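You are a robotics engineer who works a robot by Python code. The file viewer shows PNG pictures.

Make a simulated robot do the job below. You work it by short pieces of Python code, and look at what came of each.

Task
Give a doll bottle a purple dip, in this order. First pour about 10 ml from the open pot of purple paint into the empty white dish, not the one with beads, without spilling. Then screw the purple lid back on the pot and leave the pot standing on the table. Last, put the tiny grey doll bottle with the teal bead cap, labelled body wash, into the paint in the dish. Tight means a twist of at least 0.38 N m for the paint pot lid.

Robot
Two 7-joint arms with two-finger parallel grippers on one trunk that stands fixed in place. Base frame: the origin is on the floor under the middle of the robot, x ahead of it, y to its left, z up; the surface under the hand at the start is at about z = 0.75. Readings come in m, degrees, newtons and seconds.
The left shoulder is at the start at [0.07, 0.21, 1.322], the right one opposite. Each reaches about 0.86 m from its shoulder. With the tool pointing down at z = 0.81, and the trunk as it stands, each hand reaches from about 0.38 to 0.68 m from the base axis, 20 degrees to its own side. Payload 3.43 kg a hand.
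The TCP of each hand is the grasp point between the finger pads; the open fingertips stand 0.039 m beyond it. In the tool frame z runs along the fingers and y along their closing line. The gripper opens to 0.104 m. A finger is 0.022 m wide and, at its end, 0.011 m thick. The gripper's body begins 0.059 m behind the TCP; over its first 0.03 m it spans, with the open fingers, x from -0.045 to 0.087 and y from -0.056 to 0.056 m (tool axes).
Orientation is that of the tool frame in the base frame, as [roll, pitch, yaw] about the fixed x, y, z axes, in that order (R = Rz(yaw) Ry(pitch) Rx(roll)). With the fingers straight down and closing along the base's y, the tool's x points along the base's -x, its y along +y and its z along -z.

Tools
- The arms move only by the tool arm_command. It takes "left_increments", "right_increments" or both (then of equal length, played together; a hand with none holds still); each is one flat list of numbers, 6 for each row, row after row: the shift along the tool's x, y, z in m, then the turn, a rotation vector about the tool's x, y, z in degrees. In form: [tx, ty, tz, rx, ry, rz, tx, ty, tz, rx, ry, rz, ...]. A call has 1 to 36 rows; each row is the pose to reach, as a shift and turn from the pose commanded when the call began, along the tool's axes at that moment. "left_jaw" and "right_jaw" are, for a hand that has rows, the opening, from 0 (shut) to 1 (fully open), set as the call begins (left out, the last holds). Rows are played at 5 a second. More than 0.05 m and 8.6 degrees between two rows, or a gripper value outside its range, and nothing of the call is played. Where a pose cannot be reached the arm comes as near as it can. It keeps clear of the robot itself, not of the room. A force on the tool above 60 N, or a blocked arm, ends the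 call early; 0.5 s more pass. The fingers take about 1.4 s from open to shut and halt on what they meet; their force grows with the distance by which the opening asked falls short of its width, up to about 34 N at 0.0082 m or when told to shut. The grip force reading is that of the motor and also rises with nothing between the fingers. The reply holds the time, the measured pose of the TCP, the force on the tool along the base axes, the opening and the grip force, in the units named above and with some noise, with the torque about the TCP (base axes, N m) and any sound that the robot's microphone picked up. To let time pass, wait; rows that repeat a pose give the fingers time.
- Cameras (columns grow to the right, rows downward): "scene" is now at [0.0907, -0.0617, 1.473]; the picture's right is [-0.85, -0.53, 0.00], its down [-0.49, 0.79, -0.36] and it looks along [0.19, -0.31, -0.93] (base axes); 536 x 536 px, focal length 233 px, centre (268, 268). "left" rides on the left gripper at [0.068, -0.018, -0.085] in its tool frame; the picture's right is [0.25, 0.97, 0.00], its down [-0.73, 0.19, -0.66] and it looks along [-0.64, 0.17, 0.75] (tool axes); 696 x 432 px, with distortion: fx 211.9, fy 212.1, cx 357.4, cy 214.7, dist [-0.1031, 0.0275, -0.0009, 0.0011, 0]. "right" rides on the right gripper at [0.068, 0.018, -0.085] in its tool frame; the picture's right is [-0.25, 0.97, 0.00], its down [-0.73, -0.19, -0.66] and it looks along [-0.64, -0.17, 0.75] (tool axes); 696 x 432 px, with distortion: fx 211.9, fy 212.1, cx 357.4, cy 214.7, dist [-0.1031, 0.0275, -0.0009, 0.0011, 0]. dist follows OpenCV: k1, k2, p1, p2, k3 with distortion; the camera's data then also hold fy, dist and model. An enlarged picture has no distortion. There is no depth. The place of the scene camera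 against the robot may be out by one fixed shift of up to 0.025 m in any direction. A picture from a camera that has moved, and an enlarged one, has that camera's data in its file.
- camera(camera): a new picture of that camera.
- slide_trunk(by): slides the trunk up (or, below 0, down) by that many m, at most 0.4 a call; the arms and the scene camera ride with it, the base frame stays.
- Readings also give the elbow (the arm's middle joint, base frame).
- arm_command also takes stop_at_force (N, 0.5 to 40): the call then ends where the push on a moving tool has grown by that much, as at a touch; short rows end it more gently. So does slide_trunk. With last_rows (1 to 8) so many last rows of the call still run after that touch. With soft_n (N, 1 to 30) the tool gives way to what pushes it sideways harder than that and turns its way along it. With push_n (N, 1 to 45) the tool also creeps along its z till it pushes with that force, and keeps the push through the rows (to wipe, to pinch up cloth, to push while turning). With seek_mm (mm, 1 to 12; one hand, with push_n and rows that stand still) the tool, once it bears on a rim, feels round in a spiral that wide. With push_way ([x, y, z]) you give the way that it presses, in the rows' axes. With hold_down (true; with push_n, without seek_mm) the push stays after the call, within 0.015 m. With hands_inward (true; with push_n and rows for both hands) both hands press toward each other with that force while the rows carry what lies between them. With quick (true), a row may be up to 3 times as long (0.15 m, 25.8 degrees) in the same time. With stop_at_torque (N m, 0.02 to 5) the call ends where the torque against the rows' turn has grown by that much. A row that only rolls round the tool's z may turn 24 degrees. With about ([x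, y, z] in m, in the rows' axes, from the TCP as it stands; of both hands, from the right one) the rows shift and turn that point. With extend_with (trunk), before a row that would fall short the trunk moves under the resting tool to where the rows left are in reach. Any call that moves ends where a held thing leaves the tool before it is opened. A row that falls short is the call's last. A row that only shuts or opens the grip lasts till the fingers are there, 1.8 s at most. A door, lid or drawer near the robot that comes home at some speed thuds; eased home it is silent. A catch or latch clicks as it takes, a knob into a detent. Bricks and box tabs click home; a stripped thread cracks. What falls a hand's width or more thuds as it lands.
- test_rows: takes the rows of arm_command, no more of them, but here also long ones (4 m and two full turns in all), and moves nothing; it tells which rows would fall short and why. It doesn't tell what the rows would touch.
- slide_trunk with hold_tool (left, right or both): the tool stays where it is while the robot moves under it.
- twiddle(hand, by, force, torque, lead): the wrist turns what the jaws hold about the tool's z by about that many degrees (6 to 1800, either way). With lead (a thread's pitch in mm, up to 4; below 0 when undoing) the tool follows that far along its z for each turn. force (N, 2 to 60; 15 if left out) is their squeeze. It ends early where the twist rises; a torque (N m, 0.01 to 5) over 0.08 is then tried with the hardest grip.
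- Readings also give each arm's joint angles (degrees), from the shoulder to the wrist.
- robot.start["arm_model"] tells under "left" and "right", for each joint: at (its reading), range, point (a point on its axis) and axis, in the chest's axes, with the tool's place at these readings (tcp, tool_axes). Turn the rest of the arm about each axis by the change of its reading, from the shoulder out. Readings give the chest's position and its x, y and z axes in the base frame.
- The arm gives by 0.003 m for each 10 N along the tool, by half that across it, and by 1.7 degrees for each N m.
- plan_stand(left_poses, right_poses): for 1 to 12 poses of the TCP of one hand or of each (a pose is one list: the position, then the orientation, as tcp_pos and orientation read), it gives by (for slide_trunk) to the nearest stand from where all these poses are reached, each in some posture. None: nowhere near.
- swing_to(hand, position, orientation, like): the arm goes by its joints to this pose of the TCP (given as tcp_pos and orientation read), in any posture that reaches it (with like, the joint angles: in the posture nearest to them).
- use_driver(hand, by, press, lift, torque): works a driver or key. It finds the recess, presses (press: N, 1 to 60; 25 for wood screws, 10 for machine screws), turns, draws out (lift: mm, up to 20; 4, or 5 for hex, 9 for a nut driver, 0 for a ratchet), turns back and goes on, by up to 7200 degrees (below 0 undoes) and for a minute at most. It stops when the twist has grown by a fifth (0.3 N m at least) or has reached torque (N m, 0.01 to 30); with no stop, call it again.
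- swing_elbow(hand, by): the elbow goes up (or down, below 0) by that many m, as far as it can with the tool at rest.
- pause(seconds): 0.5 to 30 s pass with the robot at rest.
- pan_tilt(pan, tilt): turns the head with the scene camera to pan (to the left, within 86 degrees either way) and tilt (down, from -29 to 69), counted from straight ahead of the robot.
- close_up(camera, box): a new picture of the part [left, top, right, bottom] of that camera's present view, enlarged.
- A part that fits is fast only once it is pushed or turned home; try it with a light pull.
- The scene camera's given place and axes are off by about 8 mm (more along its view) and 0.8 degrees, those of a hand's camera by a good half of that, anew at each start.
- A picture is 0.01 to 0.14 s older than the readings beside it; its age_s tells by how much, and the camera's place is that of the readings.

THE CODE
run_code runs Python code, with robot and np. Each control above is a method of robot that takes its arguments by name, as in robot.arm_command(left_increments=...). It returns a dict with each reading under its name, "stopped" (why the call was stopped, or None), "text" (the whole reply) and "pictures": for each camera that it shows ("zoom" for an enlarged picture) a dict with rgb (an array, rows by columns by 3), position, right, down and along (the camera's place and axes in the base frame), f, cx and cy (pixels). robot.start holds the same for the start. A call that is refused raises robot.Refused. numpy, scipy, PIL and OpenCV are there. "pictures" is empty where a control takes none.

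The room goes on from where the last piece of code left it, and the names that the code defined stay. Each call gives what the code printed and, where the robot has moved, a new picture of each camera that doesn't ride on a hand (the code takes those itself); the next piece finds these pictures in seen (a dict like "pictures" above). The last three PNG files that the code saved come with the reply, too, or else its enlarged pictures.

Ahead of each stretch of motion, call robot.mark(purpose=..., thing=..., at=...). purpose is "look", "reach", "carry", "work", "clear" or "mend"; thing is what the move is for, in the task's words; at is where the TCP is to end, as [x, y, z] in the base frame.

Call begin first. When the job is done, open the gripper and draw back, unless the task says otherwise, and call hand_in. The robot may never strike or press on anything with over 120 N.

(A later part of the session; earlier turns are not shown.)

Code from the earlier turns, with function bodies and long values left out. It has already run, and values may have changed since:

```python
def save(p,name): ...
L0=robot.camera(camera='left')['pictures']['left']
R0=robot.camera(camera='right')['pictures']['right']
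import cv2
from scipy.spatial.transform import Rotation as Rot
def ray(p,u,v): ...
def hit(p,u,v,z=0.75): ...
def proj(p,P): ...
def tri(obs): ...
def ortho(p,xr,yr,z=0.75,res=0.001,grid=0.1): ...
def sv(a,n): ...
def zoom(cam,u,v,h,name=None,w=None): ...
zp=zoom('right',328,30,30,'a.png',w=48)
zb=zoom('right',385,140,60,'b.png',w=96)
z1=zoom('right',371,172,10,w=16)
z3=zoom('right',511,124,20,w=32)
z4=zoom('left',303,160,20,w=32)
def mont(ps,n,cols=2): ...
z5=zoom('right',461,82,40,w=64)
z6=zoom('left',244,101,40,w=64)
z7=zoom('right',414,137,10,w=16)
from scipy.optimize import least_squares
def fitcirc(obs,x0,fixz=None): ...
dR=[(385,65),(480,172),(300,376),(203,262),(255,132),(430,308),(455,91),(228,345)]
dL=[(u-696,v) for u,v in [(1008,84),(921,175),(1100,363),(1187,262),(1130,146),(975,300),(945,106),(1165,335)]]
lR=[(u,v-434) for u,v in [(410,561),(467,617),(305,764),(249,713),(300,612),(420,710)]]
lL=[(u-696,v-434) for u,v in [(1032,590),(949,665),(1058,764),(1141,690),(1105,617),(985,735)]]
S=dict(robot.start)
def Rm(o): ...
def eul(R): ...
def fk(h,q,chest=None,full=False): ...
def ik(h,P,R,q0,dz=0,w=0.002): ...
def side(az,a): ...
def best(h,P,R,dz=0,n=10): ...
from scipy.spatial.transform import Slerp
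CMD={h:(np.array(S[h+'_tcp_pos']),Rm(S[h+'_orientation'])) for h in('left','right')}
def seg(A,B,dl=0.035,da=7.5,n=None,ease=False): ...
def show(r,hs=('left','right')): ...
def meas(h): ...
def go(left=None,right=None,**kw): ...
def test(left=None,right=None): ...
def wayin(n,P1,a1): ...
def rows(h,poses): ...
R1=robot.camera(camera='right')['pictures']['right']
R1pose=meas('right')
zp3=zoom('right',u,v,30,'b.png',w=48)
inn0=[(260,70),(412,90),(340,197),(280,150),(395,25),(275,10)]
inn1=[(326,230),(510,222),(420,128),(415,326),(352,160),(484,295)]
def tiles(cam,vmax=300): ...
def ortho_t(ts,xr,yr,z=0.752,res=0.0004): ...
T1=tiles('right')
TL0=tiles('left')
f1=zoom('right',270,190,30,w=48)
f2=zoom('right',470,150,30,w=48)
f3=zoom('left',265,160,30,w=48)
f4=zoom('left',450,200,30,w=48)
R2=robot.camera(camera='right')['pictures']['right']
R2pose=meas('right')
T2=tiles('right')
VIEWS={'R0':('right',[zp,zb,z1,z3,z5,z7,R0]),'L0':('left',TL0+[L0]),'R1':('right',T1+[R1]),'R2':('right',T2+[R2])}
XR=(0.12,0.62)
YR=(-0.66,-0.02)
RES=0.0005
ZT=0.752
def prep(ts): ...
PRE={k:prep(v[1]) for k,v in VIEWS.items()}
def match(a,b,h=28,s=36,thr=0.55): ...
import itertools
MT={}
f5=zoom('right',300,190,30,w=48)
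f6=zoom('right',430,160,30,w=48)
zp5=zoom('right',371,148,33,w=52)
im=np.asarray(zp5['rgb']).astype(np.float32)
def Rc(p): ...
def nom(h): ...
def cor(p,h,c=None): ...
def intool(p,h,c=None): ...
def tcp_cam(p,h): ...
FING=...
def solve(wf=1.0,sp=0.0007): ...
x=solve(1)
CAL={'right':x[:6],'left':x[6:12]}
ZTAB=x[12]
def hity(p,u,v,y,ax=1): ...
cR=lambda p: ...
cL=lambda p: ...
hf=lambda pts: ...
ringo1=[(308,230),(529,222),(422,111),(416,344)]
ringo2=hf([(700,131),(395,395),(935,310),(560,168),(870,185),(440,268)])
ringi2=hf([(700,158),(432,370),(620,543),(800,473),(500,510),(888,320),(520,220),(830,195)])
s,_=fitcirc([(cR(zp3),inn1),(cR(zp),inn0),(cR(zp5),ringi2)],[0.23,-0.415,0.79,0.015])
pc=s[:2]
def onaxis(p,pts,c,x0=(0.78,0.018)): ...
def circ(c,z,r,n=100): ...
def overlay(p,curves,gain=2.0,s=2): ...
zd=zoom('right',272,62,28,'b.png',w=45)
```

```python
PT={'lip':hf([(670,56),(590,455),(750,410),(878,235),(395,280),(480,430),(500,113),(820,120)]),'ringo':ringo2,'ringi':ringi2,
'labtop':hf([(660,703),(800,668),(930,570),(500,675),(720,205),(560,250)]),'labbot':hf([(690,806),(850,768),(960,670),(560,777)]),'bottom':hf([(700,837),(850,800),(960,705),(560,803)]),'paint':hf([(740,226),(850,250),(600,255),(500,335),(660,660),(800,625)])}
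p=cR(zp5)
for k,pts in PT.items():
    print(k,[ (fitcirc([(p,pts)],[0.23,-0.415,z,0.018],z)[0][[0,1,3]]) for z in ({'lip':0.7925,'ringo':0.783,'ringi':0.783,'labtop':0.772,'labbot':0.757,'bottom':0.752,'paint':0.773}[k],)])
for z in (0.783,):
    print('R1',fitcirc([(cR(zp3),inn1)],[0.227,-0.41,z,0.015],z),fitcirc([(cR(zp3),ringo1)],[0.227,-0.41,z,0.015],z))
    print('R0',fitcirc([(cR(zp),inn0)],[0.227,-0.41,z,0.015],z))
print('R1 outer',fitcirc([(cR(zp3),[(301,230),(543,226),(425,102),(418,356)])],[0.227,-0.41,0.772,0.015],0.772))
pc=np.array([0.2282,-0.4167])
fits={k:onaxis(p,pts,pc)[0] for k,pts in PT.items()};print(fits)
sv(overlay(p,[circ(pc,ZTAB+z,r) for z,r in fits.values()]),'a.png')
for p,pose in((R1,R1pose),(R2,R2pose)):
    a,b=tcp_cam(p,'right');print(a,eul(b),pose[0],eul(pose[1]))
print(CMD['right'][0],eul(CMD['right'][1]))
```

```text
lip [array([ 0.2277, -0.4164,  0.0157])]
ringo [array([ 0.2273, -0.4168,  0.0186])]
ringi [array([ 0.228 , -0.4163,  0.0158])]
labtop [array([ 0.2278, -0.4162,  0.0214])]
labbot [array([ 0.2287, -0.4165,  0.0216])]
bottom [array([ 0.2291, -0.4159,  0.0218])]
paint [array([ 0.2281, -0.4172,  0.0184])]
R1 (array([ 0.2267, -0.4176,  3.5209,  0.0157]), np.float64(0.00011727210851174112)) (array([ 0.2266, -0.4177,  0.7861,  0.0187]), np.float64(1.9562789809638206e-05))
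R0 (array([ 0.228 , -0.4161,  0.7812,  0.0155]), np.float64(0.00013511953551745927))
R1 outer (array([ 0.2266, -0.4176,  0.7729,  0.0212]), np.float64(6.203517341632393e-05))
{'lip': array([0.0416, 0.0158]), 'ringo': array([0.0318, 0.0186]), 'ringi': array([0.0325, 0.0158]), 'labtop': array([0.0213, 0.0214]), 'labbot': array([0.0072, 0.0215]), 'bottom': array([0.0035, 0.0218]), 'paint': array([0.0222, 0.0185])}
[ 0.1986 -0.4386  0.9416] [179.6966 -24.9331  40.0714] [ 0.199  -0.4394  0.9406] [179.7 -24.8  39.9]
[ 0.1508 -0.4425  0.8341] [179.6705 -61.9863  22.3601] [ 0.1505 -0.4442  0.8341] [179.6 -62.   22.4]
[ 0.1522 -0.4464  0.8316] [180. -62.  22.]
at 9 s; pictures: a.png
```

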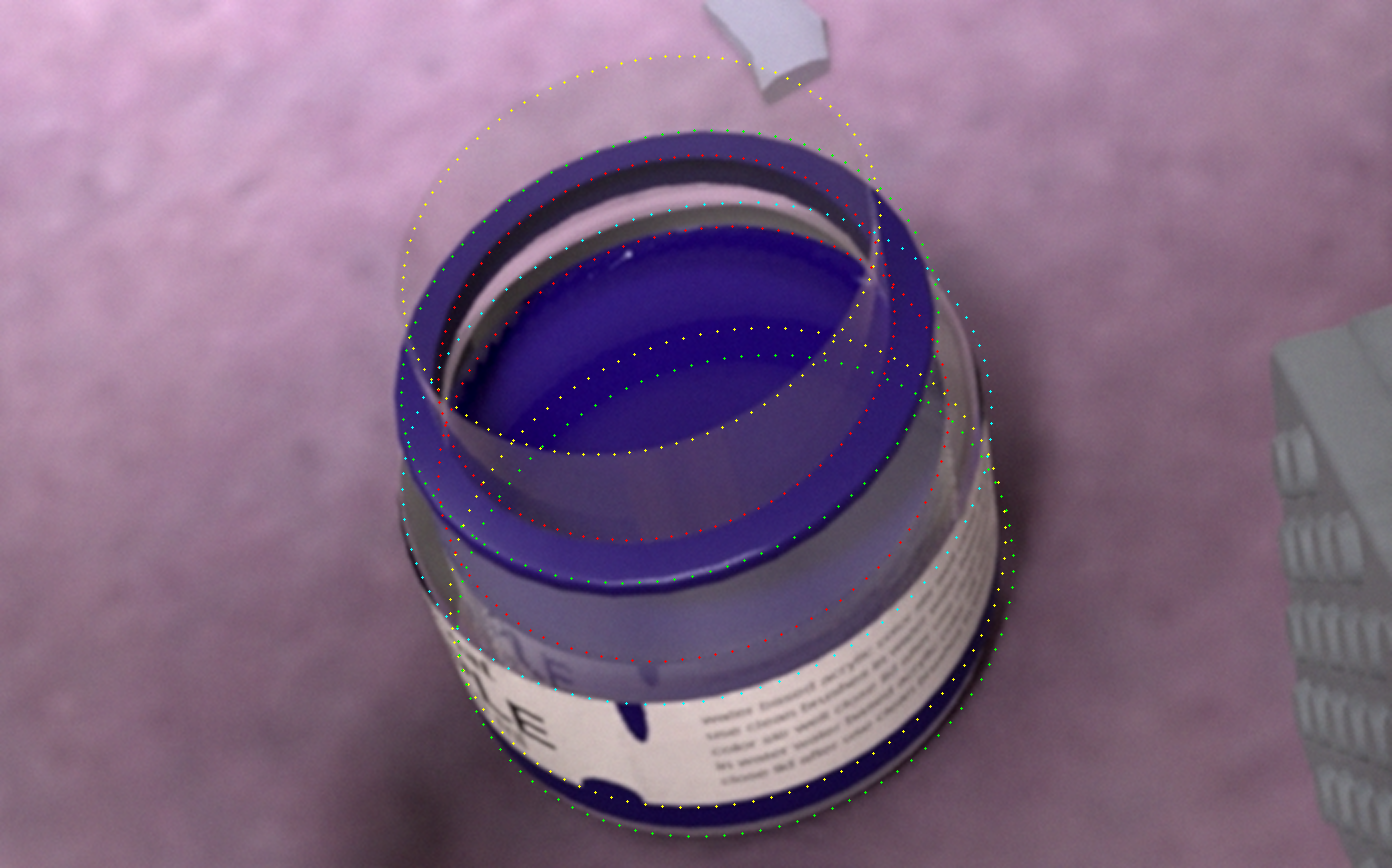

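```python
E=[hit(cR(z5),540,0,ZTAB),hit(cR(z5),695,168,ZTAB),hit(cL(z6),1187-696,0,ZTAB),hit(cL(z6),1391-696,327,ZTAB),hit(cL(z4),1311-696,0,ZTAB),hit(cR(f1),540,0,ZTAB),hit(cR(f1),695,398,ZTAB)]
E=np.array(E)[:,:2];e0=E.mean(0);ed=np.linalg.svd(E-e0)[2][0];ed*=np.sign(ed[0]);en=np.array([ed[1],-ed[0]])
print(e0,ed,(E-e0)@en,np.degrees(np.arctan2(en[1],en[0])))
dish=np.array([0.363,-0.2394,0.7791]);lid=np.array([0.4604,-0.1338,0.760])
sd=lambda P:np.array([(np.array(P)[:2]-e0)@ed,(np.array(P)[:2]-e0)@en])
print('dish',sd(dish),'lid',sd(lid),'pot',sd(pc),'paper',sd(hit(cR(zd),27,110,ZTAB)))
site=e0+ed*(sd(dish)[0]+0.087)+en*0.042;print('site',site)
for dz in(-0.05,-0.1,-0.15,-0.2):
    R=side(-44,3);o=best('left',np.r_[site,0.766]-0.018*R[:,2],R,dz,n=8)
    print(dz,'L',[(round(m),q.round().tolist()) for m,q in o[:2]], fk('left',o[0][1],np.array(S['chest position'])+[0,0,dz],True)[2][3] if o else '')
    for P in (np.r_[site,0.815],np.r_[lid[:2],0.78],np.array([0.497,-0.417,0.772])):
        o=best('right',P,side(90,90),dz,n=4);print('   R',(round(o[0][0]),o[0][1].round()) if o else None)
R=side(-44,3);print(robot.plan_stand(left_poses=[list(np.r_[site,0.766]-0.018*R[:,2])+list(eul(R))],right_poses=[list(np.r_[site,0.815])+list(eul(side(90,90)))])['text'])
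Rw=side(-44,20);W=(np.r_[site,0.85]-0.10*side(-44,0)[:,2],Rw)
def sidepath(P0,P1,az0,az1,a0,a1,n): return [(P0+(P1-P0)*t,side(az0+(az1-az0)*t,a0+(a1-a0)*t)) for t in np.arange(1,n+1)/n]
for az0 in(-180,180):
    test(left=sidepath(CMD['left'][0],W[0],az0,-44,90,20,12)+[(np.r_[site,0.766]-0.018*R[:,2],R)])
```

```text
[ 0.2906 -0.2056] [0.7095 0.7047] [-0.0013 -0.001  -0.0011  0.0043 -0.0014  0.0003  0.0001] -45.19208811959808
dish [0.0275 0.0751] lid [0.1711 0.0688] pot [-0.193   0.1059] paper [0.2152 0.0147]
site [ 0.4014 -0.1546]
-0.05 L [(22, [13.0, 7.0, -88.0, 67.0, 43.0, 10.0, -150.0]), (20, [12.0, 7.0, -86.0, 68.0, 41.0, 10.0, -152.0])] [0.1515 0.2221 0.9244]
   R None
   R (8, array([  15.,    4.,  -28.,   91.,   40., -107.,   78.]))
   R (17, array([ 23.,  11.,  16.,  71.,  29., -98.,  42.]))
-0.1 L [(24, [28.0, 9.0, -113.0, 79.0, 60.0, -10.0, -143.0]), (13, [12.0, 11.0, -84.0, 83.0, 38.0, 2.0, -159.0])] [0.2235 0.2362 0.9006]
   R None
   R None
   R (8, array([  23.,   14.,   14.,   80.,   23., -107.,   49.]))
-0.15 L [(12, [19.0, 14.0, -93.0, 94.0, 45.0, -9.0, -160.0]), (6, [11.0, 13.0, -80.0, 95.0, 35.0, -6.0, -166.0])] [0.1829 0.2661 0.8378]
   R None
   R (1, array([  75.,   27.,  -93.,  100.,  -83.,  -14., -108.]))
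   R (1, array([  64.,   54.,  -72.,   75.,  -83.,  -13., -162.]))
-0.2 L [(10, [26.0, 15.0, -99.0, 104.0, 52.0, -19.0, -162.0]), (7, [22.0, 15.0, -94.0, 105.0, 47.0, -17.0, -165.0])] [0.2174 0.2721 0.8027]
   R (5, array([  94.,   32., -103.,  125.,  -79.,   -4.,  -88.]))
   R (1, array([ 112.,   12., -146.,  110.,  -36.,    6.,  -90.]))
   R (2, array([ -63.,  145.,    6.,   92.,  -22.,   20., -127.]))
by: -0.1
every row is in reach
left hand would fall short: row 2, 3, 4, 5, 6, 7, 8, 9, 10, 11, 12 (row 2: the arm would meet the robot's body; short by 0.005 m and 6.0 degrees; another posture of the arm reaches the last pose; with extend_with the robot looks for a place from which the rows are in reach)
at 9 s; pictures: scene
```

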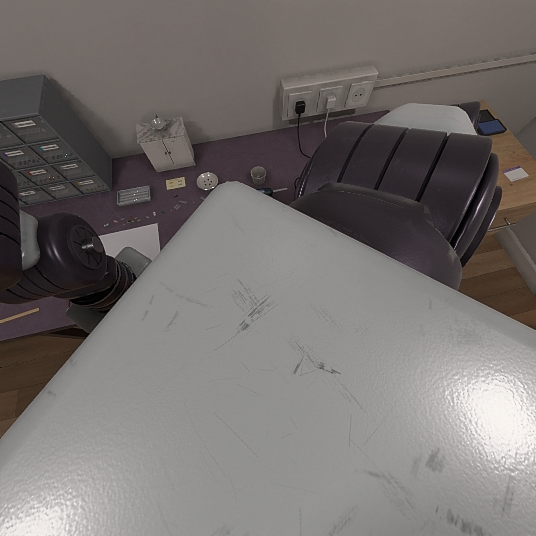

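```python
A=32;ZP=0.016;HG=0.022
def potpose(xy,z,az,a=A,zp=ZP,h=HG):
    R=side(az,a);return (np.r_[xy[:2],z+h]-zp*R[:,2],R)
def pourpose(lip,az,t):
    # lip = lowest point of the mouth
    d=side(az,0)[:,2];u=np.array([0,0,1.]);c,s=np.cos(np.radians(t)),np.sin(np.radians(t))
    ax=u*c+d*s;f=d*c-u*s;R=side(az,A+t)
    return (lip-0.0157*f-(0.0416-HG)*ax-ZP*R[:,2],R)
for ss,laz in((0.262,-45),(-0.065,-60)):
    site=e0+ed*ss+en*0.05;print('site',site)
    rp=[potpose(pc,ZTAB,22),potpose(pc,ZTAB+0.05,25)]+[pourpose(dish+[-0.007,-0.007,z],45,t) for t,z in((0,0.055),(40,0.045),(60,0.035),(80,0.025),(0,0.055))]+[potpose(site,ZTAB+0.04,45),potpose(site,ZTAB,45),potpose(site,ZTAB+0.06,45)]
    rp+=[(np.r_[lid[:2],0.86],side(80,90)),(np.r_[lid[:2],0.78],side(80,90)),(np.r_[lid[:2],0.85],side(80,90)),(np.r_[site,0.85],side(80,90))]+[(np.r_[site,0.812],side(az,90)) for az in(80,20,-40,-100,-160,-200)]
    R=side(laz,2)
    W=np.r_[site,0.83]-0.12*side(laz,0)[:,2]
    lp=sidepath(CMD['left'][0],W,-180,laz,90,15,4);lp+=[lp[-1]]*6+[(np.r_[site,0.766]-0.018*R[:,2],R)]
    test(left=lp,right=rp)
# retained volume
def keep(t,rb=0.019,z0=0.002,zs=0.026,zn=0.031,rn=0.0153,H=0.0416):
    zs_=np.arange(z0,H,0.0001);r=np.interp(zs_,[0,zs,zn,1],[rb,rb,rn,rn]);t=np.radians(t)
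    x0=rn-(H-zs_)/np.tan(t);k=np.clip(x0/r,-1,1)
    return (r*r*(np.arccos(k)-k*np.sqrt(1-k*k))).sum()*0.0001*1e6
for rb,lev in((0.0185,0.0222),(0.02,0.0215)):
    print(rb,'V0',np.pi*rb*rb*(lev-0.002)*1e6,[(t,round(keep(t,rb),1)) for t in range(45,86,5)])
```

```text
site [ 0.5117 -0.0564]
every row is in reach
site [ 0.2797 -0.2868]
left hand would fall short: row 11, 12, 13, 14, 15, 16, 17, 18, 19, 20 (row 11: the arm would meet the robot's body; short by 0.023 m and 3.0 degrees; the last pose is in reach with the trunk moved by -0.05 m; with extend_with the robot looks for a place from which the rows are in reach)
0.0185 V0 21.719243730960358 [(45, np.float64(24.7)), (50, np.float64(21.6)), (55, np.float64(18.2)), (60, np.float64(14.9)), (65, np.float64(11.9)), (70, np.float64(9.2)), (75, np.float64(6.7)), (80, np.float64(4.6)), (85, np.float64(2.7))]
0.02 V0 24.504422698000386 [(45, np.float64(28.2)), (50, np.float64(24.6)), (55, np.float64(20.9)), (60, np.float64(17.3)), (65, np.float64(14.1)), (70, np.float64(11.1)), (75, np.float64(8.5)), (80, np.float64(6.1)), (85, np.float64(3.9))]
at 9 s; pictures: scene
```

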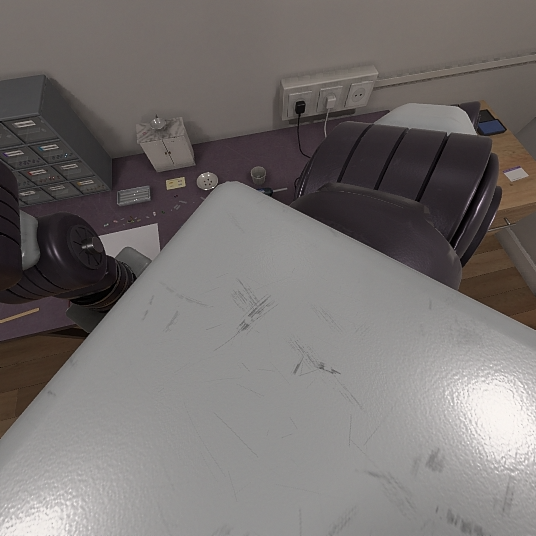

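```python
def pic(h,name=None):
    p=robot.camera(camera=h)['pictures'][h]
    if name: save(p,name)
    return p
def sync(h):
    CMD[h]=tcp_cam(pic(h),h);print('sync',h,CMD[h][0],eul(CMD[h][1]).round(2));return CMD[h]
sync('right')
g=potpose(pc,ZTAB,22)
robot.mark(purpose='reach',thing='open pot of purple paint',at=list(map(float,g[0])))
r=go(right=seg(CMD['right'],g,n=7,ease=True))
print('target',g[0]);sync('right')
R3=pic('right','a.png');u,v=proj(cR(R3),np.r_[pc,0.775]);zp6=zoom('right',u,v,55,w=88)
sv(overlay(cR(zp6),[circ(pc,ZTAB+z,r_) for z,r_ in fits.values()]),'b.png')
```

```text
sync right [ 0.1508 -0.4425  0.8341] [179.67 -61.99  22.36]
right err mm [ 1.2 -2.4 -1.2] deg [ 0.18 -0.03  0.05]
t 11.0 stopped None
  right [0.2168, -0.4242, 0.7798] [-179.7, -58.1, 21.8] F [0.1, -0.8, 0.3] T [0.01, -0.02, 0.01] w 0.068 g 0.0 q [-9.7, 66.1, -91.5, 80.7, 63.6, 11.8, -115.7]
{"right joints allow a turn about the tool's z of": [300.0, -60.0]}
target [ 0.2156 -0.4218  0.781 ]
sync right [ 0.2162 -0.4247  0.7818] [-179.73  -57.97   21.8 ]
at 11 s; pictures: scene, a.png, b.png
```

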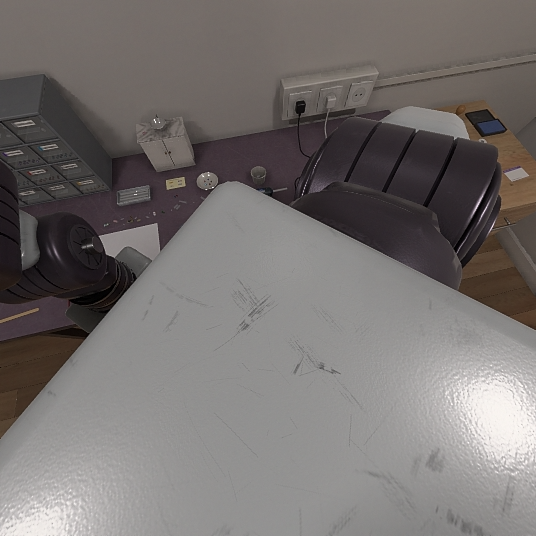

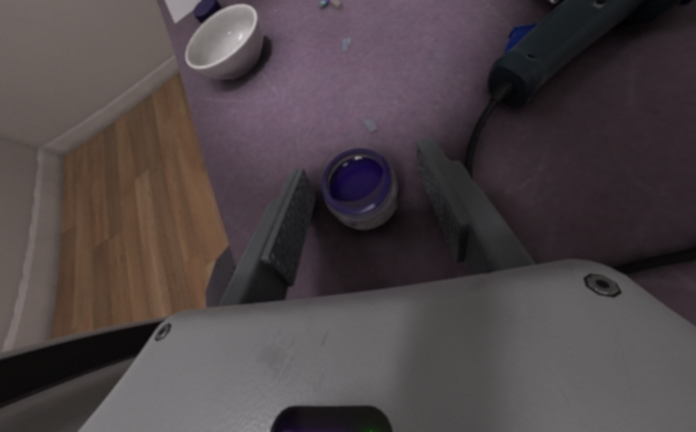

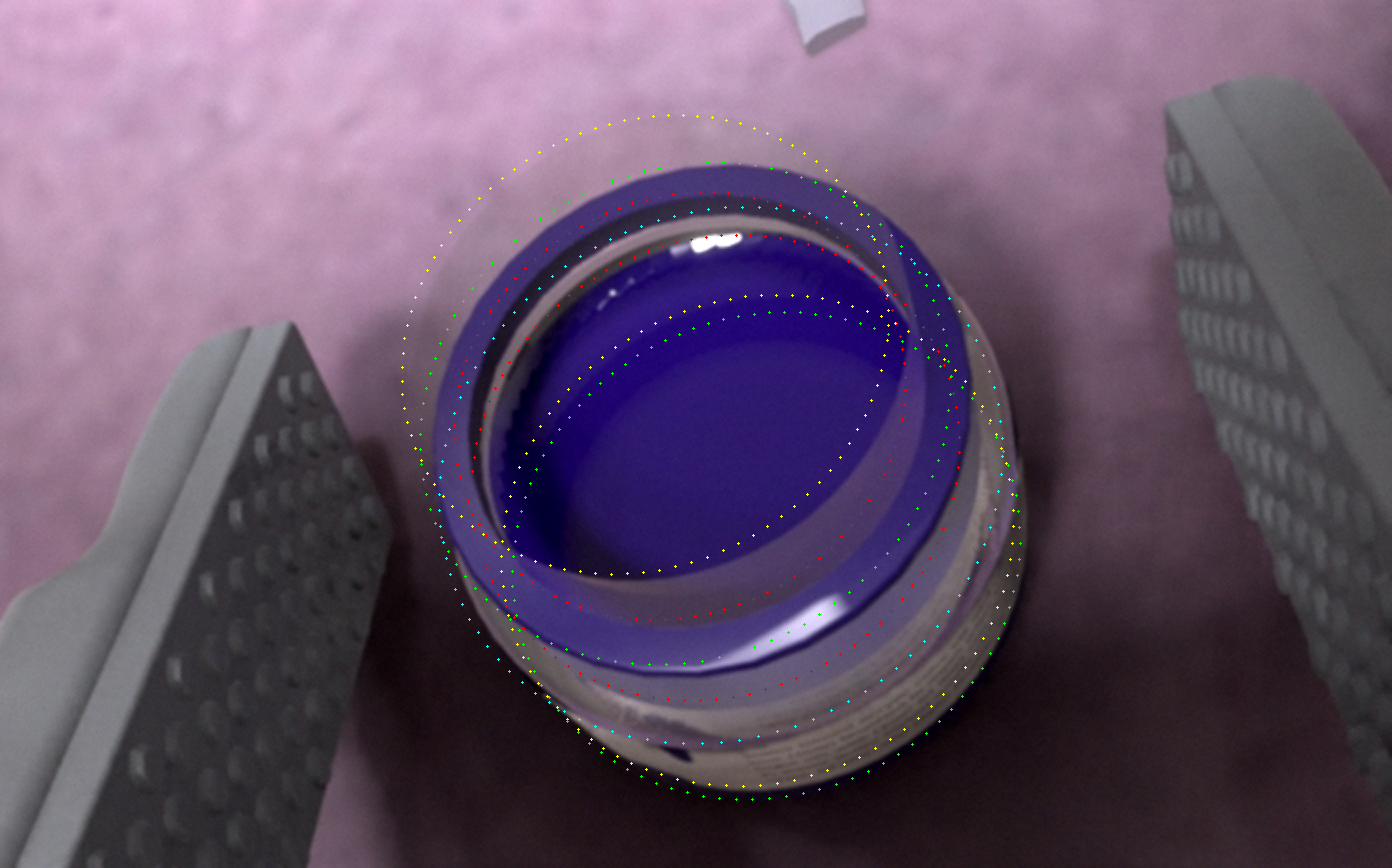

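```python
P,R=CMD['right'];g2=(P-0.0015*R[:,1]-[0,0,0.0008],side(22,A))
robot.mark(purpose='reach',thing='open pot of purple paint',at=list(map(float,g2[0])))
r=go(right=[g2]*4,right_jaw=0.29)
G0=tcp_cam(pic('right','a.png'),'right');print(G0[0],eul(G0[1]))
zp7=zoom('right',363,188,55,w=88)
sv(overlay(cR(zp7),[]),'b.png')
```

```text
right err mm [ 1.3  0.3 -2. ] deg [0.11 0.15 0.05]
t 11.9 stopped None
  right [0.2169, -0.423, 0.779] [-179.7, -57.9, 21.8] F [-0.3, 0.4, -0.2] T [-0.05, 0.0, 0.0] w 0.0408 g 25.9 q [-9.7, 65.9, -91.5, 80.8, 63.5, 11.7, -115.9]
{'left_mean force': [0.38, 0.15, 0.02], 'right_mean force': [0.3, -0.39, 0.28], "right joints allow a turn about the tool's z of": [300.0, -60.0]}
[ 0.215  -0.4221  0.7804] [-179.6739  -57.8405   21.6557]
at 12 s; pictures: scene, a.png, b.png
```

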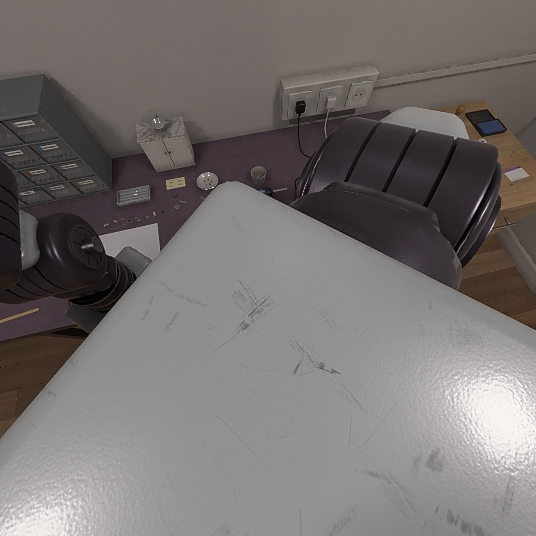

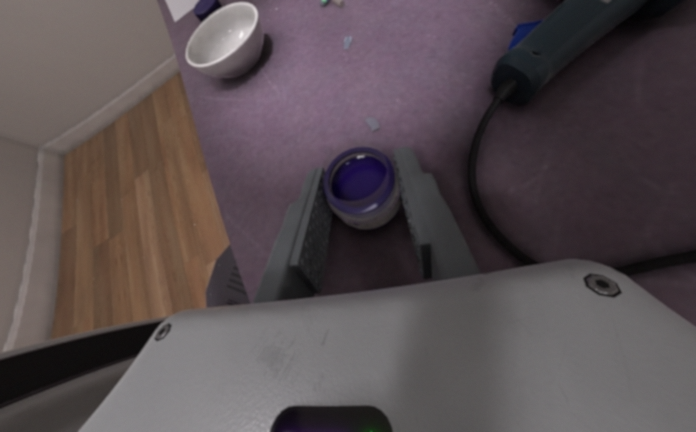

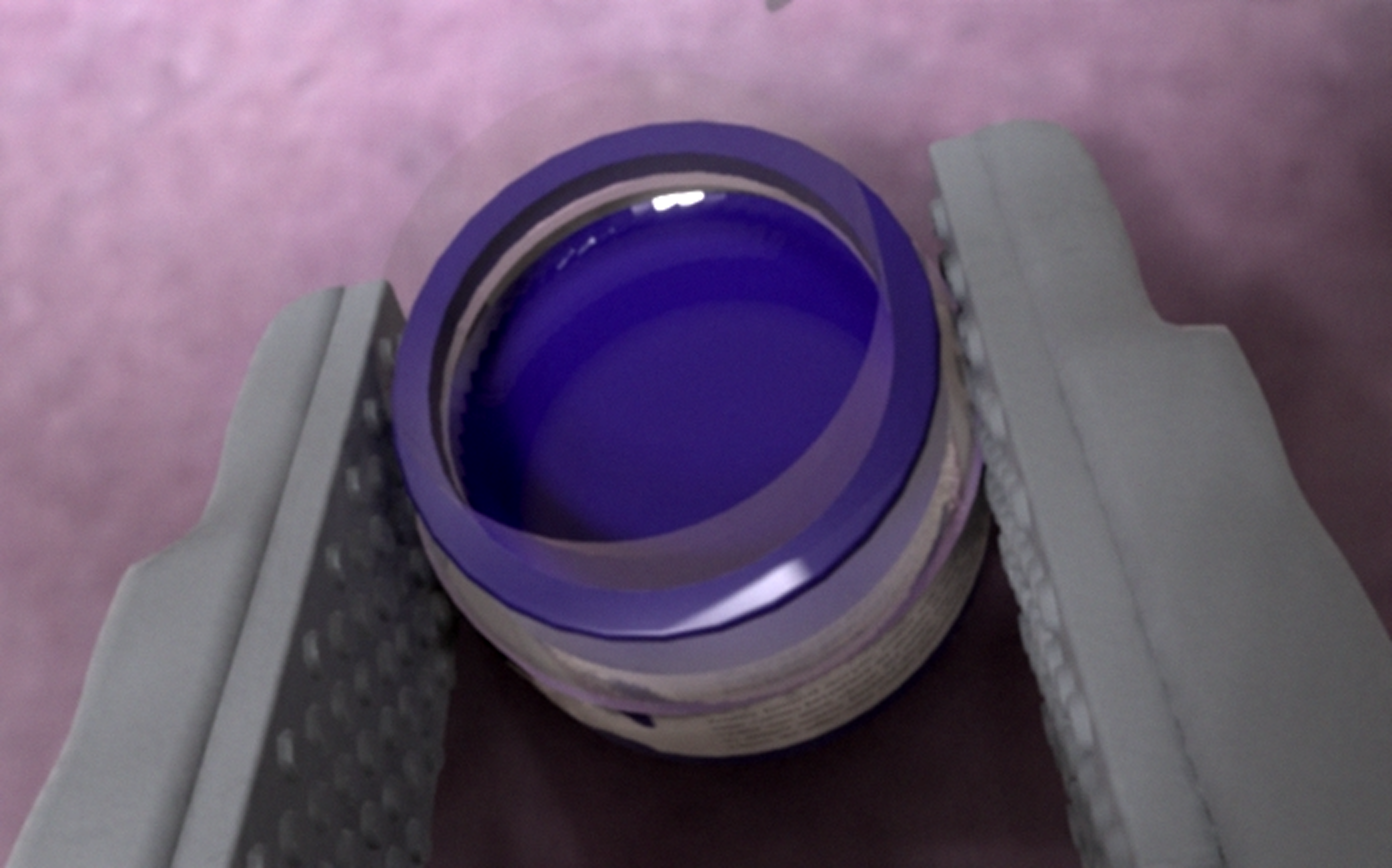

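```python
ro=hf([(700,121),(393,410),(938,340),(640,636),(500,197),(850,172),(850,547),(460,565)])
ri=hf([(700,153),(428,405),(892,340),(640,591),(520,218),(800,524)])
def fitr(p,pts,r,x0):
    s=least_squares(lambda x:[np.linalg.norm(hit(p,u,v,x[2])[:2]-x[:2])-r for u,v in pts],x0);return s.x,np.std(s.fun)
print(fitr(cR(zp7),ro,0.0186,[0.228,-0.417,0.783]),fitr(cR(zp7),ri,0.0158,[0.228,-0.417,0.783]))
c=fitr(cR(zp7),ro,0.0186,[0.228,-0.417,0.783])[0];pc=c[:2]
# pot frame in tool
POT_t=G0[1].T@(np.r_[pc,ZTAB]-G0[0]);POT_ax=G0[1].T@np.array([0,0,1.]);print(POT_t,POT_ax,POT_t+POT_ax*HG)
paint0=hf([(740,192),(820,222),(610,216),(530,275),(470,355),(450,430),(660,674),(800,625),(900,525)])
print('paint',onaxis(cR(zp7),paint0,pc),'ring',onaxis(cR(zp7),ro,pc))
from scipy.interpolate import CubicSpline,PchipInterpolator
def flow(poses,n,ease=0.6,ts=None):
    Ps=np.array([p[0] for p in poses]);Rs=Rot.from_matrix([p[1] for p in poses])
    if ts is None:
        d=np.maximum(np.linalg.norm(np.diff(Ps,axis=0),axis=1)/0.03,np.degrees((Rs[:-1].inv()*Rs[1:]).magnitude())/7)
        ts=np.r_[0,np.cumsum(d)]
    ts=np.array(ts,float)/ts[-1];f=PchipInterpolator(ts,Ps);sl=Slerp(ts,Rs)
    t=np.arange(1,n+1)/n;t=np.clip(t-ease*np.sin(2*np.pi*t)/(2*np.pi),0,1)
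    out=[(f(x),sl(x).as_matrix()) for x in t]
    al=[poses[0]]+out
    print('max step',max(np.linalg.norm(a[0]-b[0]) for a,b in zip(al,al[1:])).round(3),max(np.degrees(Rot.from_matrix(a[1].T@b[1]).magnitude()) for a,b in zip(al,al[1:])).round(1))
    return out
PAZ=45;dP=side(PAZ,0)[:,2]
def lipat(t): return dish-0.010*dP+[0,0,0.0416*np.cos(np.radians(t))+0.0056*np.sin(np.radians(t))+0.007]
sync('left');sync('right')
endp=pourpose(lipat(30),PAZ,30)
rp=flow([CMD['right'],potpose(pc+0.005*dP[:2],ZTAB+0.03,23),potpose(pc*0.5+dish[:2]*0.5,ZTAB+0.05,36,A+6),endp],22,ts=[0,3,7,12])
Wl=(np.array([0.37,-0.02,0.92]),side(-70,35))
lp=flow([CMD['left']]+sidepath(CMD['left'][0],Wl[0],-180,-70,90,35,6),22,ease=0.4)
test(left=lp,right=rp)
```

```text
(array([ 0.227 , -0.4173,  0.7822]), np.float64(0.00010138367878899775)) (array([ 0.2272, -0.417 ,  0.7823]), np.float64(0.00018374017953961546))
[-0.0185  0.0001  0.0269] [ 0.8466 -0.003  -0.5323] [0.0002 0.     0.0152]
paint (array([0.0228, 0.0181]), np.float64(0.00038240994536536114)) ring (array([0.0317, 0.0186]), np.float64(0.00010138331125921393))
sync left [ 0.3067 -0.0529  1.0681] [ 179.91   -0.   -179.88]
sync right [ 0.215  -0.4221  0.7804] [-179.67  -57.84   21.66]
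max step 0.03 4.1
max step 0.01 7.8
every row is in reach
at 12 s; pictures: scene
```

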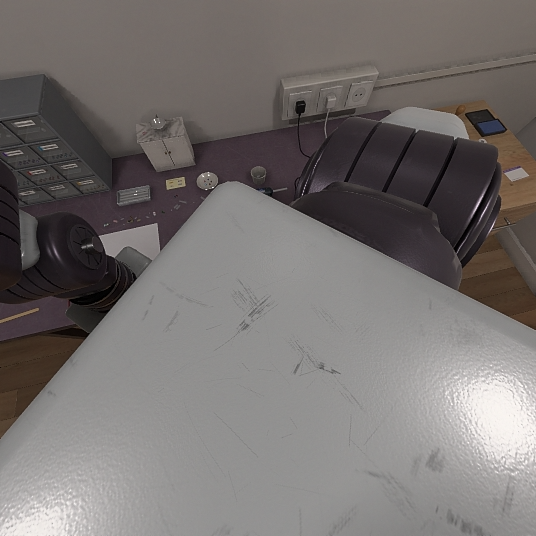

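```python
ZP=0.0152
endp=pourpose(lipat(30)+[0,0,0.004],PAZ,30)
rp=flow([CMD['right'],potpose(pc+0.005*dP[:2],ZTAB+0.03,23),potpose(pc*0.5+dish[:2]*0.5,ZTAB+0.055,36,A+6),endp],24,ease=0.45,ts=[0,2.2,7,12])
lp=flow([CMD['left']]+sidepath(CMD['left'][0],Wl[0],-180,-70,90,35,6),24,ease=0.4)
robot.mark(purpose='carry',thing='open pot of purple paint',at=list(map(float,endp[0])))
r=go(left=lp,right=rp,left_jaw=0.65)
print(endp[0]);sync('right');sync('left')
R4=pic('right');L1=pic('left')
u,v=proj(cL(L1),dish+[0,0,0.012]);uL,vL=u,v;zl=zoom('left',u,v,45,w=72)
u,v=proj(cR(R4),dish);zr=zoom('right',u,v,70,w=112)
mont([R4,L1,overlay(cR(zr),[circ(dish,dish[2],0.0425)],1.1,1),overlay(cL(zl),[circ(dish,dish[2],0.0425)],1.1,1)],'a.png')
```

```text
max step 0.02 3.5
max step 0.01 7.1
left err mm [-2.  -1.6  0.3] deg [ 0.11 -0.02 -0.02]
right err mm [ 1.5 -0.5 -0.4] deg [-0.12 -0.12 -0.19]
t 17.2 stopped None
  left [0.368, -0.0216, 0.9203] [-179.9, -54.9, -70.1] F [0.2, -0.5, -0.8] T [0.02, 0.0, 0.02] w 0.0678 g 0.1 q [51.1, 40.2, -103.0, 120.4, -3.2, -27.1, -127.3]
  right [0.3358, -0.2686, 0.8328] [179.8, -28.0, 44.9] F [-0.8, 0.6, -0.5] T [0.01, -0.01, -0.04] w 0.0408 g 33.8 q [29.6, 70.3, -82.7, 118.5, -17.7, -27.7, -120.2]
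{"left joints allow a turn about the tool's z of": [50.0, -300.0], "right joints allow a turn about the tool's z of": [290.0, -50.0]}
[ 0.3343 -0.2681  0.8332]
sync right [ 0.335  -0.2687  0.833 ] [179.85 -27.95  44.93]
sync left [ 0.3686 -0.0198  0.9212] [179.98 -55.1  -70.09]
a.png tile 696 434
at 18 s; pictures: scene, a.png
```

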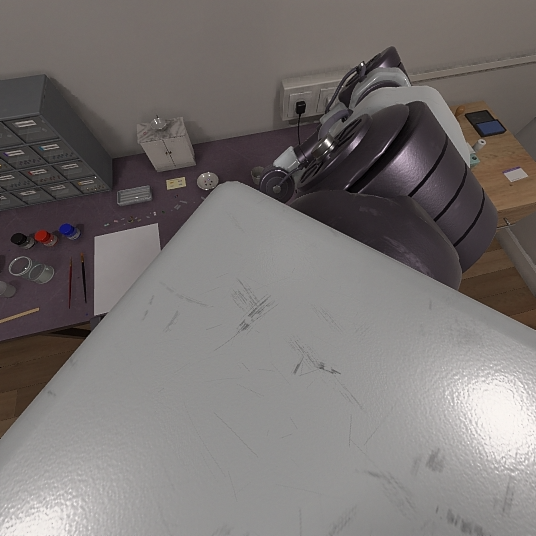

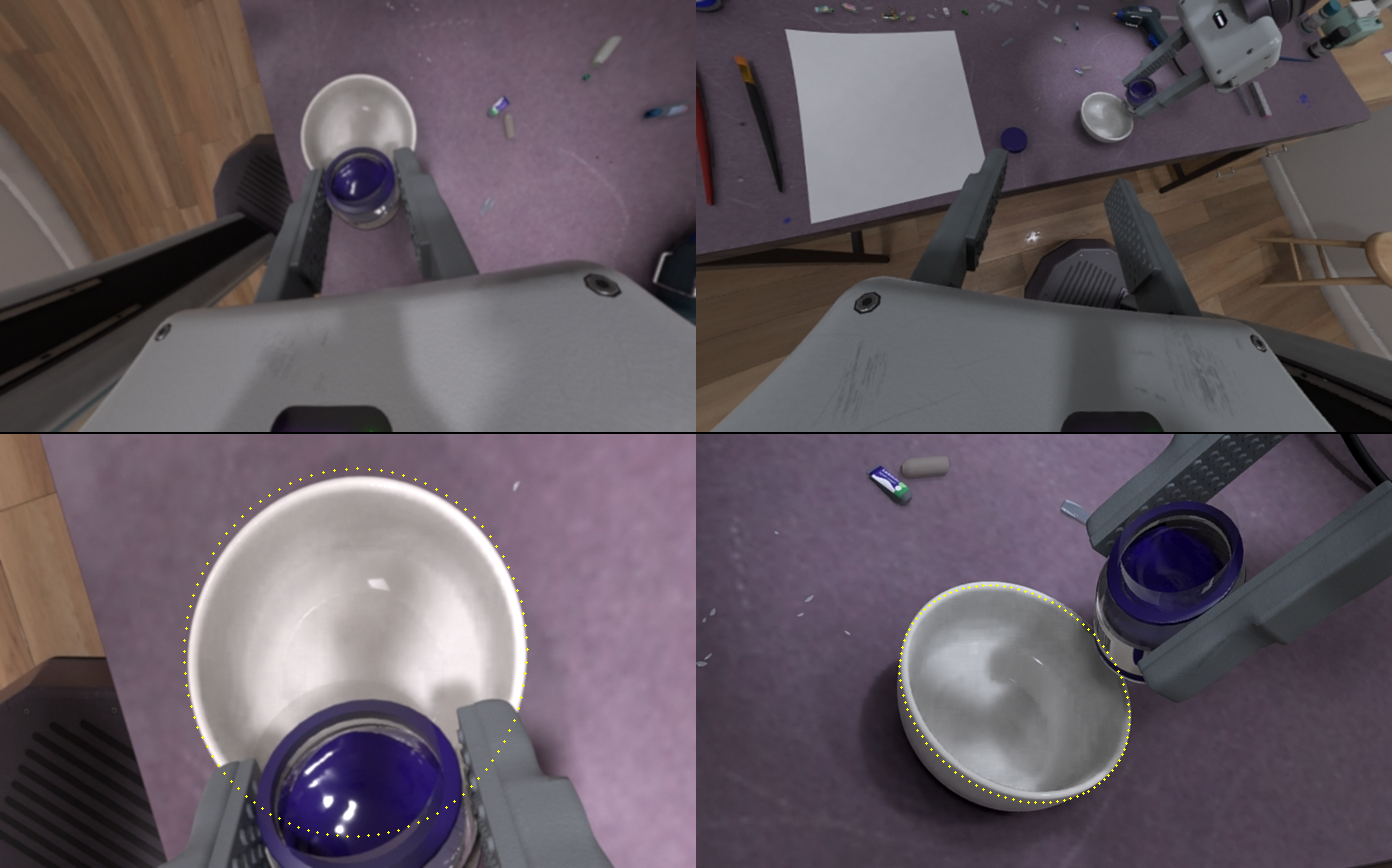

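```python
T4=tiles('right');TL1=tiles('left',200)
VIEWS['R4']=('right',T4+[R4]);VIEWS['L1']=('left',TL1+[L1])
for k in('R4','L1'): PRE[k]=prep(VIEWS[k][1])
for a,b in itertools.combinations(VIEWS,2):
    if (a,b) not in MT: MT[a,b]=match(a,b);print(a,b,len(MT[a,b]),end='; ')
x=solve(1,0.0003);CAL={'right':x[:6],'left':x[6:12]};print(x[12])
for h,p,u,v,P in FING: print(h,hit(intool(p,h),u,v,0.039),P)
dR4=[(u,v-434) for u,v in[(360,476),(188,660),(526,650),(240,530),(480,530),(215,760)]]
dL1=[(u-696,v-434) for u,v in[(985,582),(900,660),(1132,715),(1070,607),(930,598),(1035,801)]]
print(fitcirc([(cR(z5),dR),(cL(z6),dL),(cR(zr),dR4),(cL(zl),dL1)],[0.358,-0.233,0.78,0.04]))
e1=zoom('right',359,125,55,w=88);e2=zoom('left',411,116,30,w=48)
def st(p,lo,hi,s=2): return cv2.resize(np.clip((np.asarray(p['rgb']).astype(np.float32)-lo)*255/(hi-lo),0,255).astype(np.uint8),None,fx=s,fy=s,interpolation=cv2.INTER_CUBIC)
sv(st(e1,130,240),'a.png');sv(st(e2,60,190),'b.png');mont([st(z5,140,235,1),st(z6,120,200,1)],'c.png')
```

```text
R0 R4 82; R0 L1 117; L0 R4 88; L0 L1 120; R1 R4 20; R1 L1 59; R2 R4 78; R2 L1 128; R4 L1 79; R [-1.4714  3.1513  3.0592] [-0.0533 -0.5289  0.0539] L [-3.9616 -1.6604 -0.6058] [-0.0192  0.0449 -0.2791] zt 0.7503006291007417 med 0.12130137404656183
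[[ 0.3  0.   0.1 -0.  -0.2 -0. ]
 [-0.9 -0.2  1.2 -0.1  1.8  0.1]
 [ 1.   0.5 -0.1  1.   0.  -0.3]
 [-0.3 -0.3 -0.4 -0.1  0.1 -0.2]
 [ 0.3  1.   0.4  0.  -0.3  1.5]
 [-0.3 -0.3 -0.6  0.4  0.2 -0.2]]
0.7503006291007417
right [ 0.0109 -0.0523  0.039 ] [0.011, -0.052, 0.039]
right [-0.0105 -0.0523  0.039 ] [-0.011, -0.052, 0.039]
right [0.0111 0.0528 0.039 ] [0.011, 0.052, 0.039]
right [-0.0098  0.0526  0.039 ] [-0.011, 0.052, 0.039]
left [ 0.0113 -0.0522  0.039 ] [0.011, -0.052, 0.039]
left [0.0111 0.0525 0.039 ] [0.011, 0.052, 0.039]
left [-0.0104  0.0528  0.039 ] [-0.011, 0.052, 0.039]
(array([ 0.3629, -0.2394,  0.7796,  0.0424]), np.float64(0.0008837299433460123))
c.png tile 696 434
at 26 s; pictures: a.png, b.png, c.png
```

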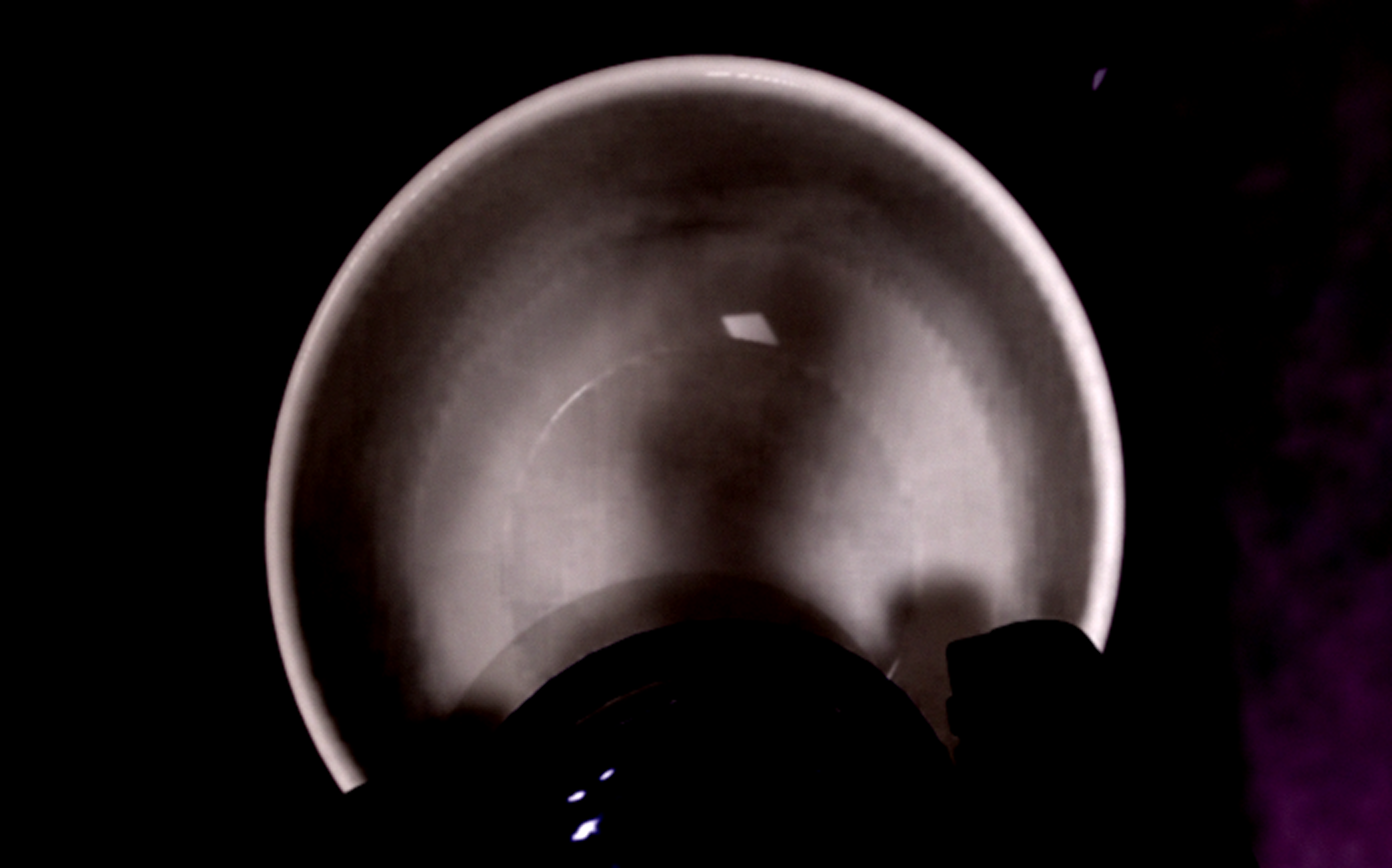

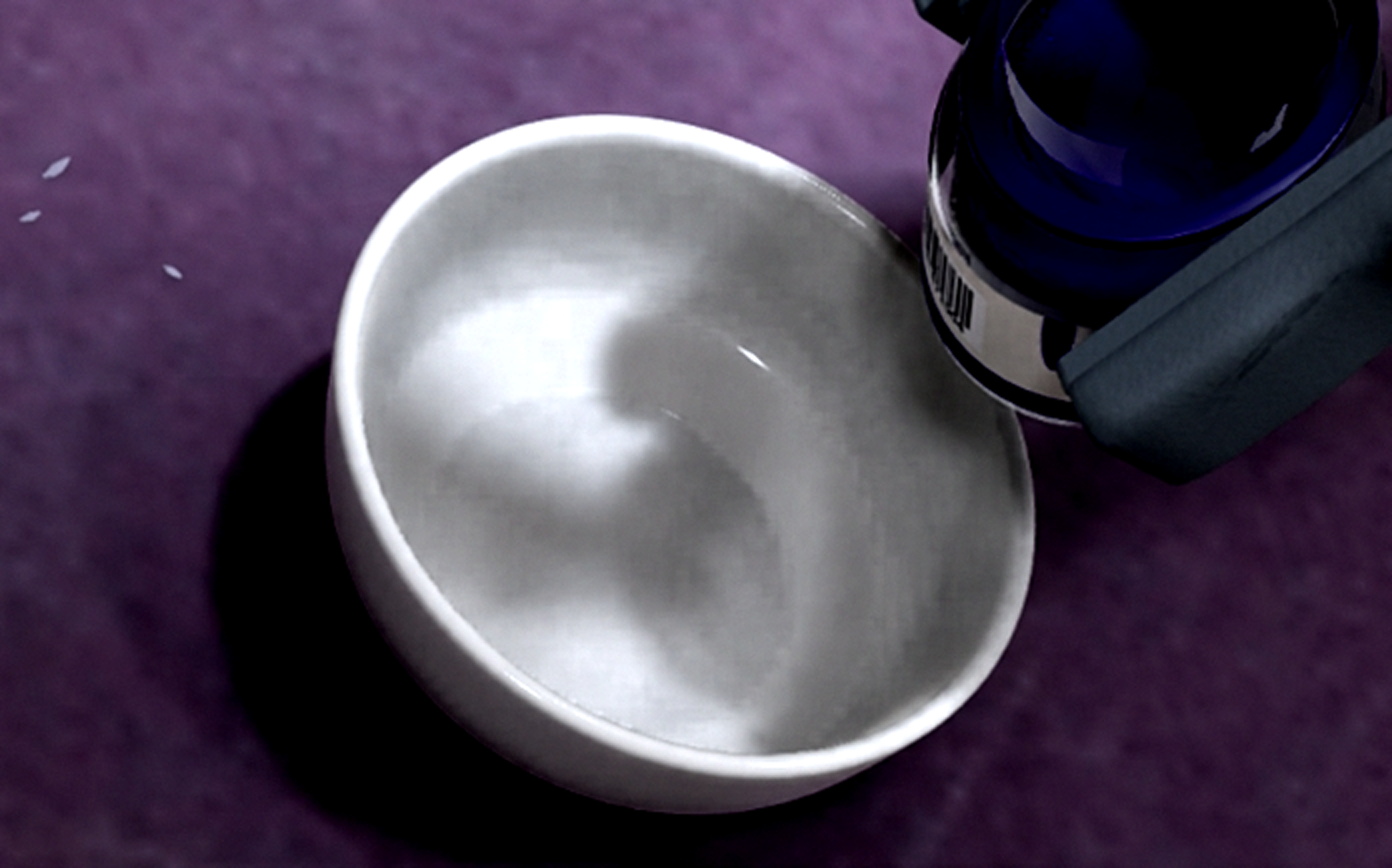

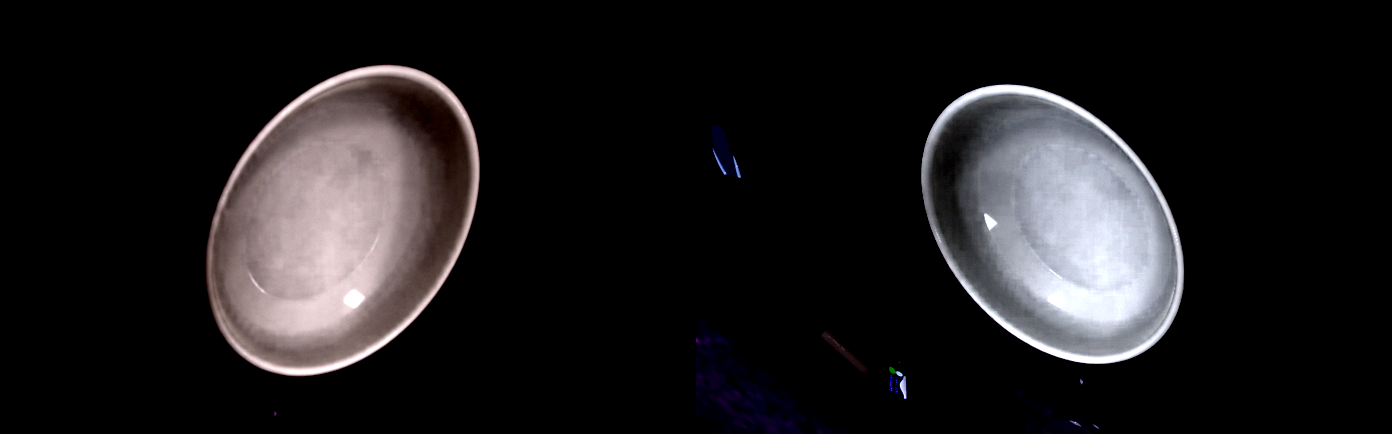

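```python
rim1=hf([(710,55),(265,530),(1124,510),(420,165),(985,165),(320,745),(1105,645)])
rim2=hf([(610,114),(334,360),(1035,520),(800,172),(400,192),(760,778),(950,715)])
c1=fitcirc([(cR(e1),rim1)],[0.363,-0.24,0.779,0.0425],0.779)[0];c2=fitcirc([(cL(e2),rim2)],[0.363,-0.24,0.779,0.0425],0.779)[0];print(c1,c2)
print('floor',onaxis(cR(e1),hf([(570,400),(660,349),(527,465),(515,560),(920,545),(895,668),(820,375)]),c1[:2]),onaxis(cL(e2),hf([(570,396),(670,413),(790,590),(445,465),(760,490),(770,700)]),c2[:2]))
def tilt(t0,t1,n,hold=0,ease=0.6):
    t=np.arange(1,n+1)/n;t=t-ease*np.sin(2*np.pi*t)/(2*np.pi)
    ps=[pourpose(lipat(a),PAZ,a) for a in t0+(t1-t0)*t];return ps+[ps[-1]]*hold
ps=[pourpose(lipat(a),PAZ,a) for a in (32,35,39,43,46.5,49,51,53,54.5,56,57.5,59,60)]
test(right=ps+[pourpose(lipat(75),PAZ,75)])
robot.mark(purpose='work',thing='pour purple paint into the empty white dish',at=list(map(float,ps[-1][0])))
r=go(right=ps+[ps[-1]]*5)
def look():
    global pr,pl,zr,zl
    pr=pic('right');u,v=proj(cR(pr),dish);zr=zoom('right',u,v,70,w=112);zl=zoom('left',415,110,36,w=58)
    P,R=tcp_cam(pr,'right');print('tilt',np.degrees(np.arccos((R@POT_ax)[2])),P)
    sv(overlay(zr,[],1.3),'a.png');sv(overlay(zl,[],1.5),'b.png')
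look();print(ps[-1][0])
```

```text
[ 0.3626 -0.2403  1.6723  0.0422] [ 0.3628 -0.2405 -0.1143  0.0426]
floor (array([0.0032, 0.0236]), np.float64(0.0005004873868396472)) (array([0.0067, 0.024 ]), np.float64(0.0009903756953523505))
every row is in reach
right err mm [-1.  -0.8  0.1] deg [ 0.   -0.28  0.01]
t 33.2 stopped None
  right [0.3378, -0.2644, 0.8308] [179.8, 1.8, 45.0] F [0.2, 0.9, -0.3] T [-0.01, 0.01, -0.01] w 0.0408 g 33.1 q [54.6, 50.1, -92.0, 113.0, -72.0, -31.7, -76.4]
{'left_mean force': [0.21, -0.08, -0.11], 'right_mean force': [-0.18, -0.14, -0.51], "right joints allow a turn about the tool's z of": [250.0, -100.0]}
tilt 59.57904579694746 [ 0.3386 -0.2635  0.8319]
[ 0.3388 -0.2636  0.8307]
at 34 s; pictures: scene, a.png, b.png
```

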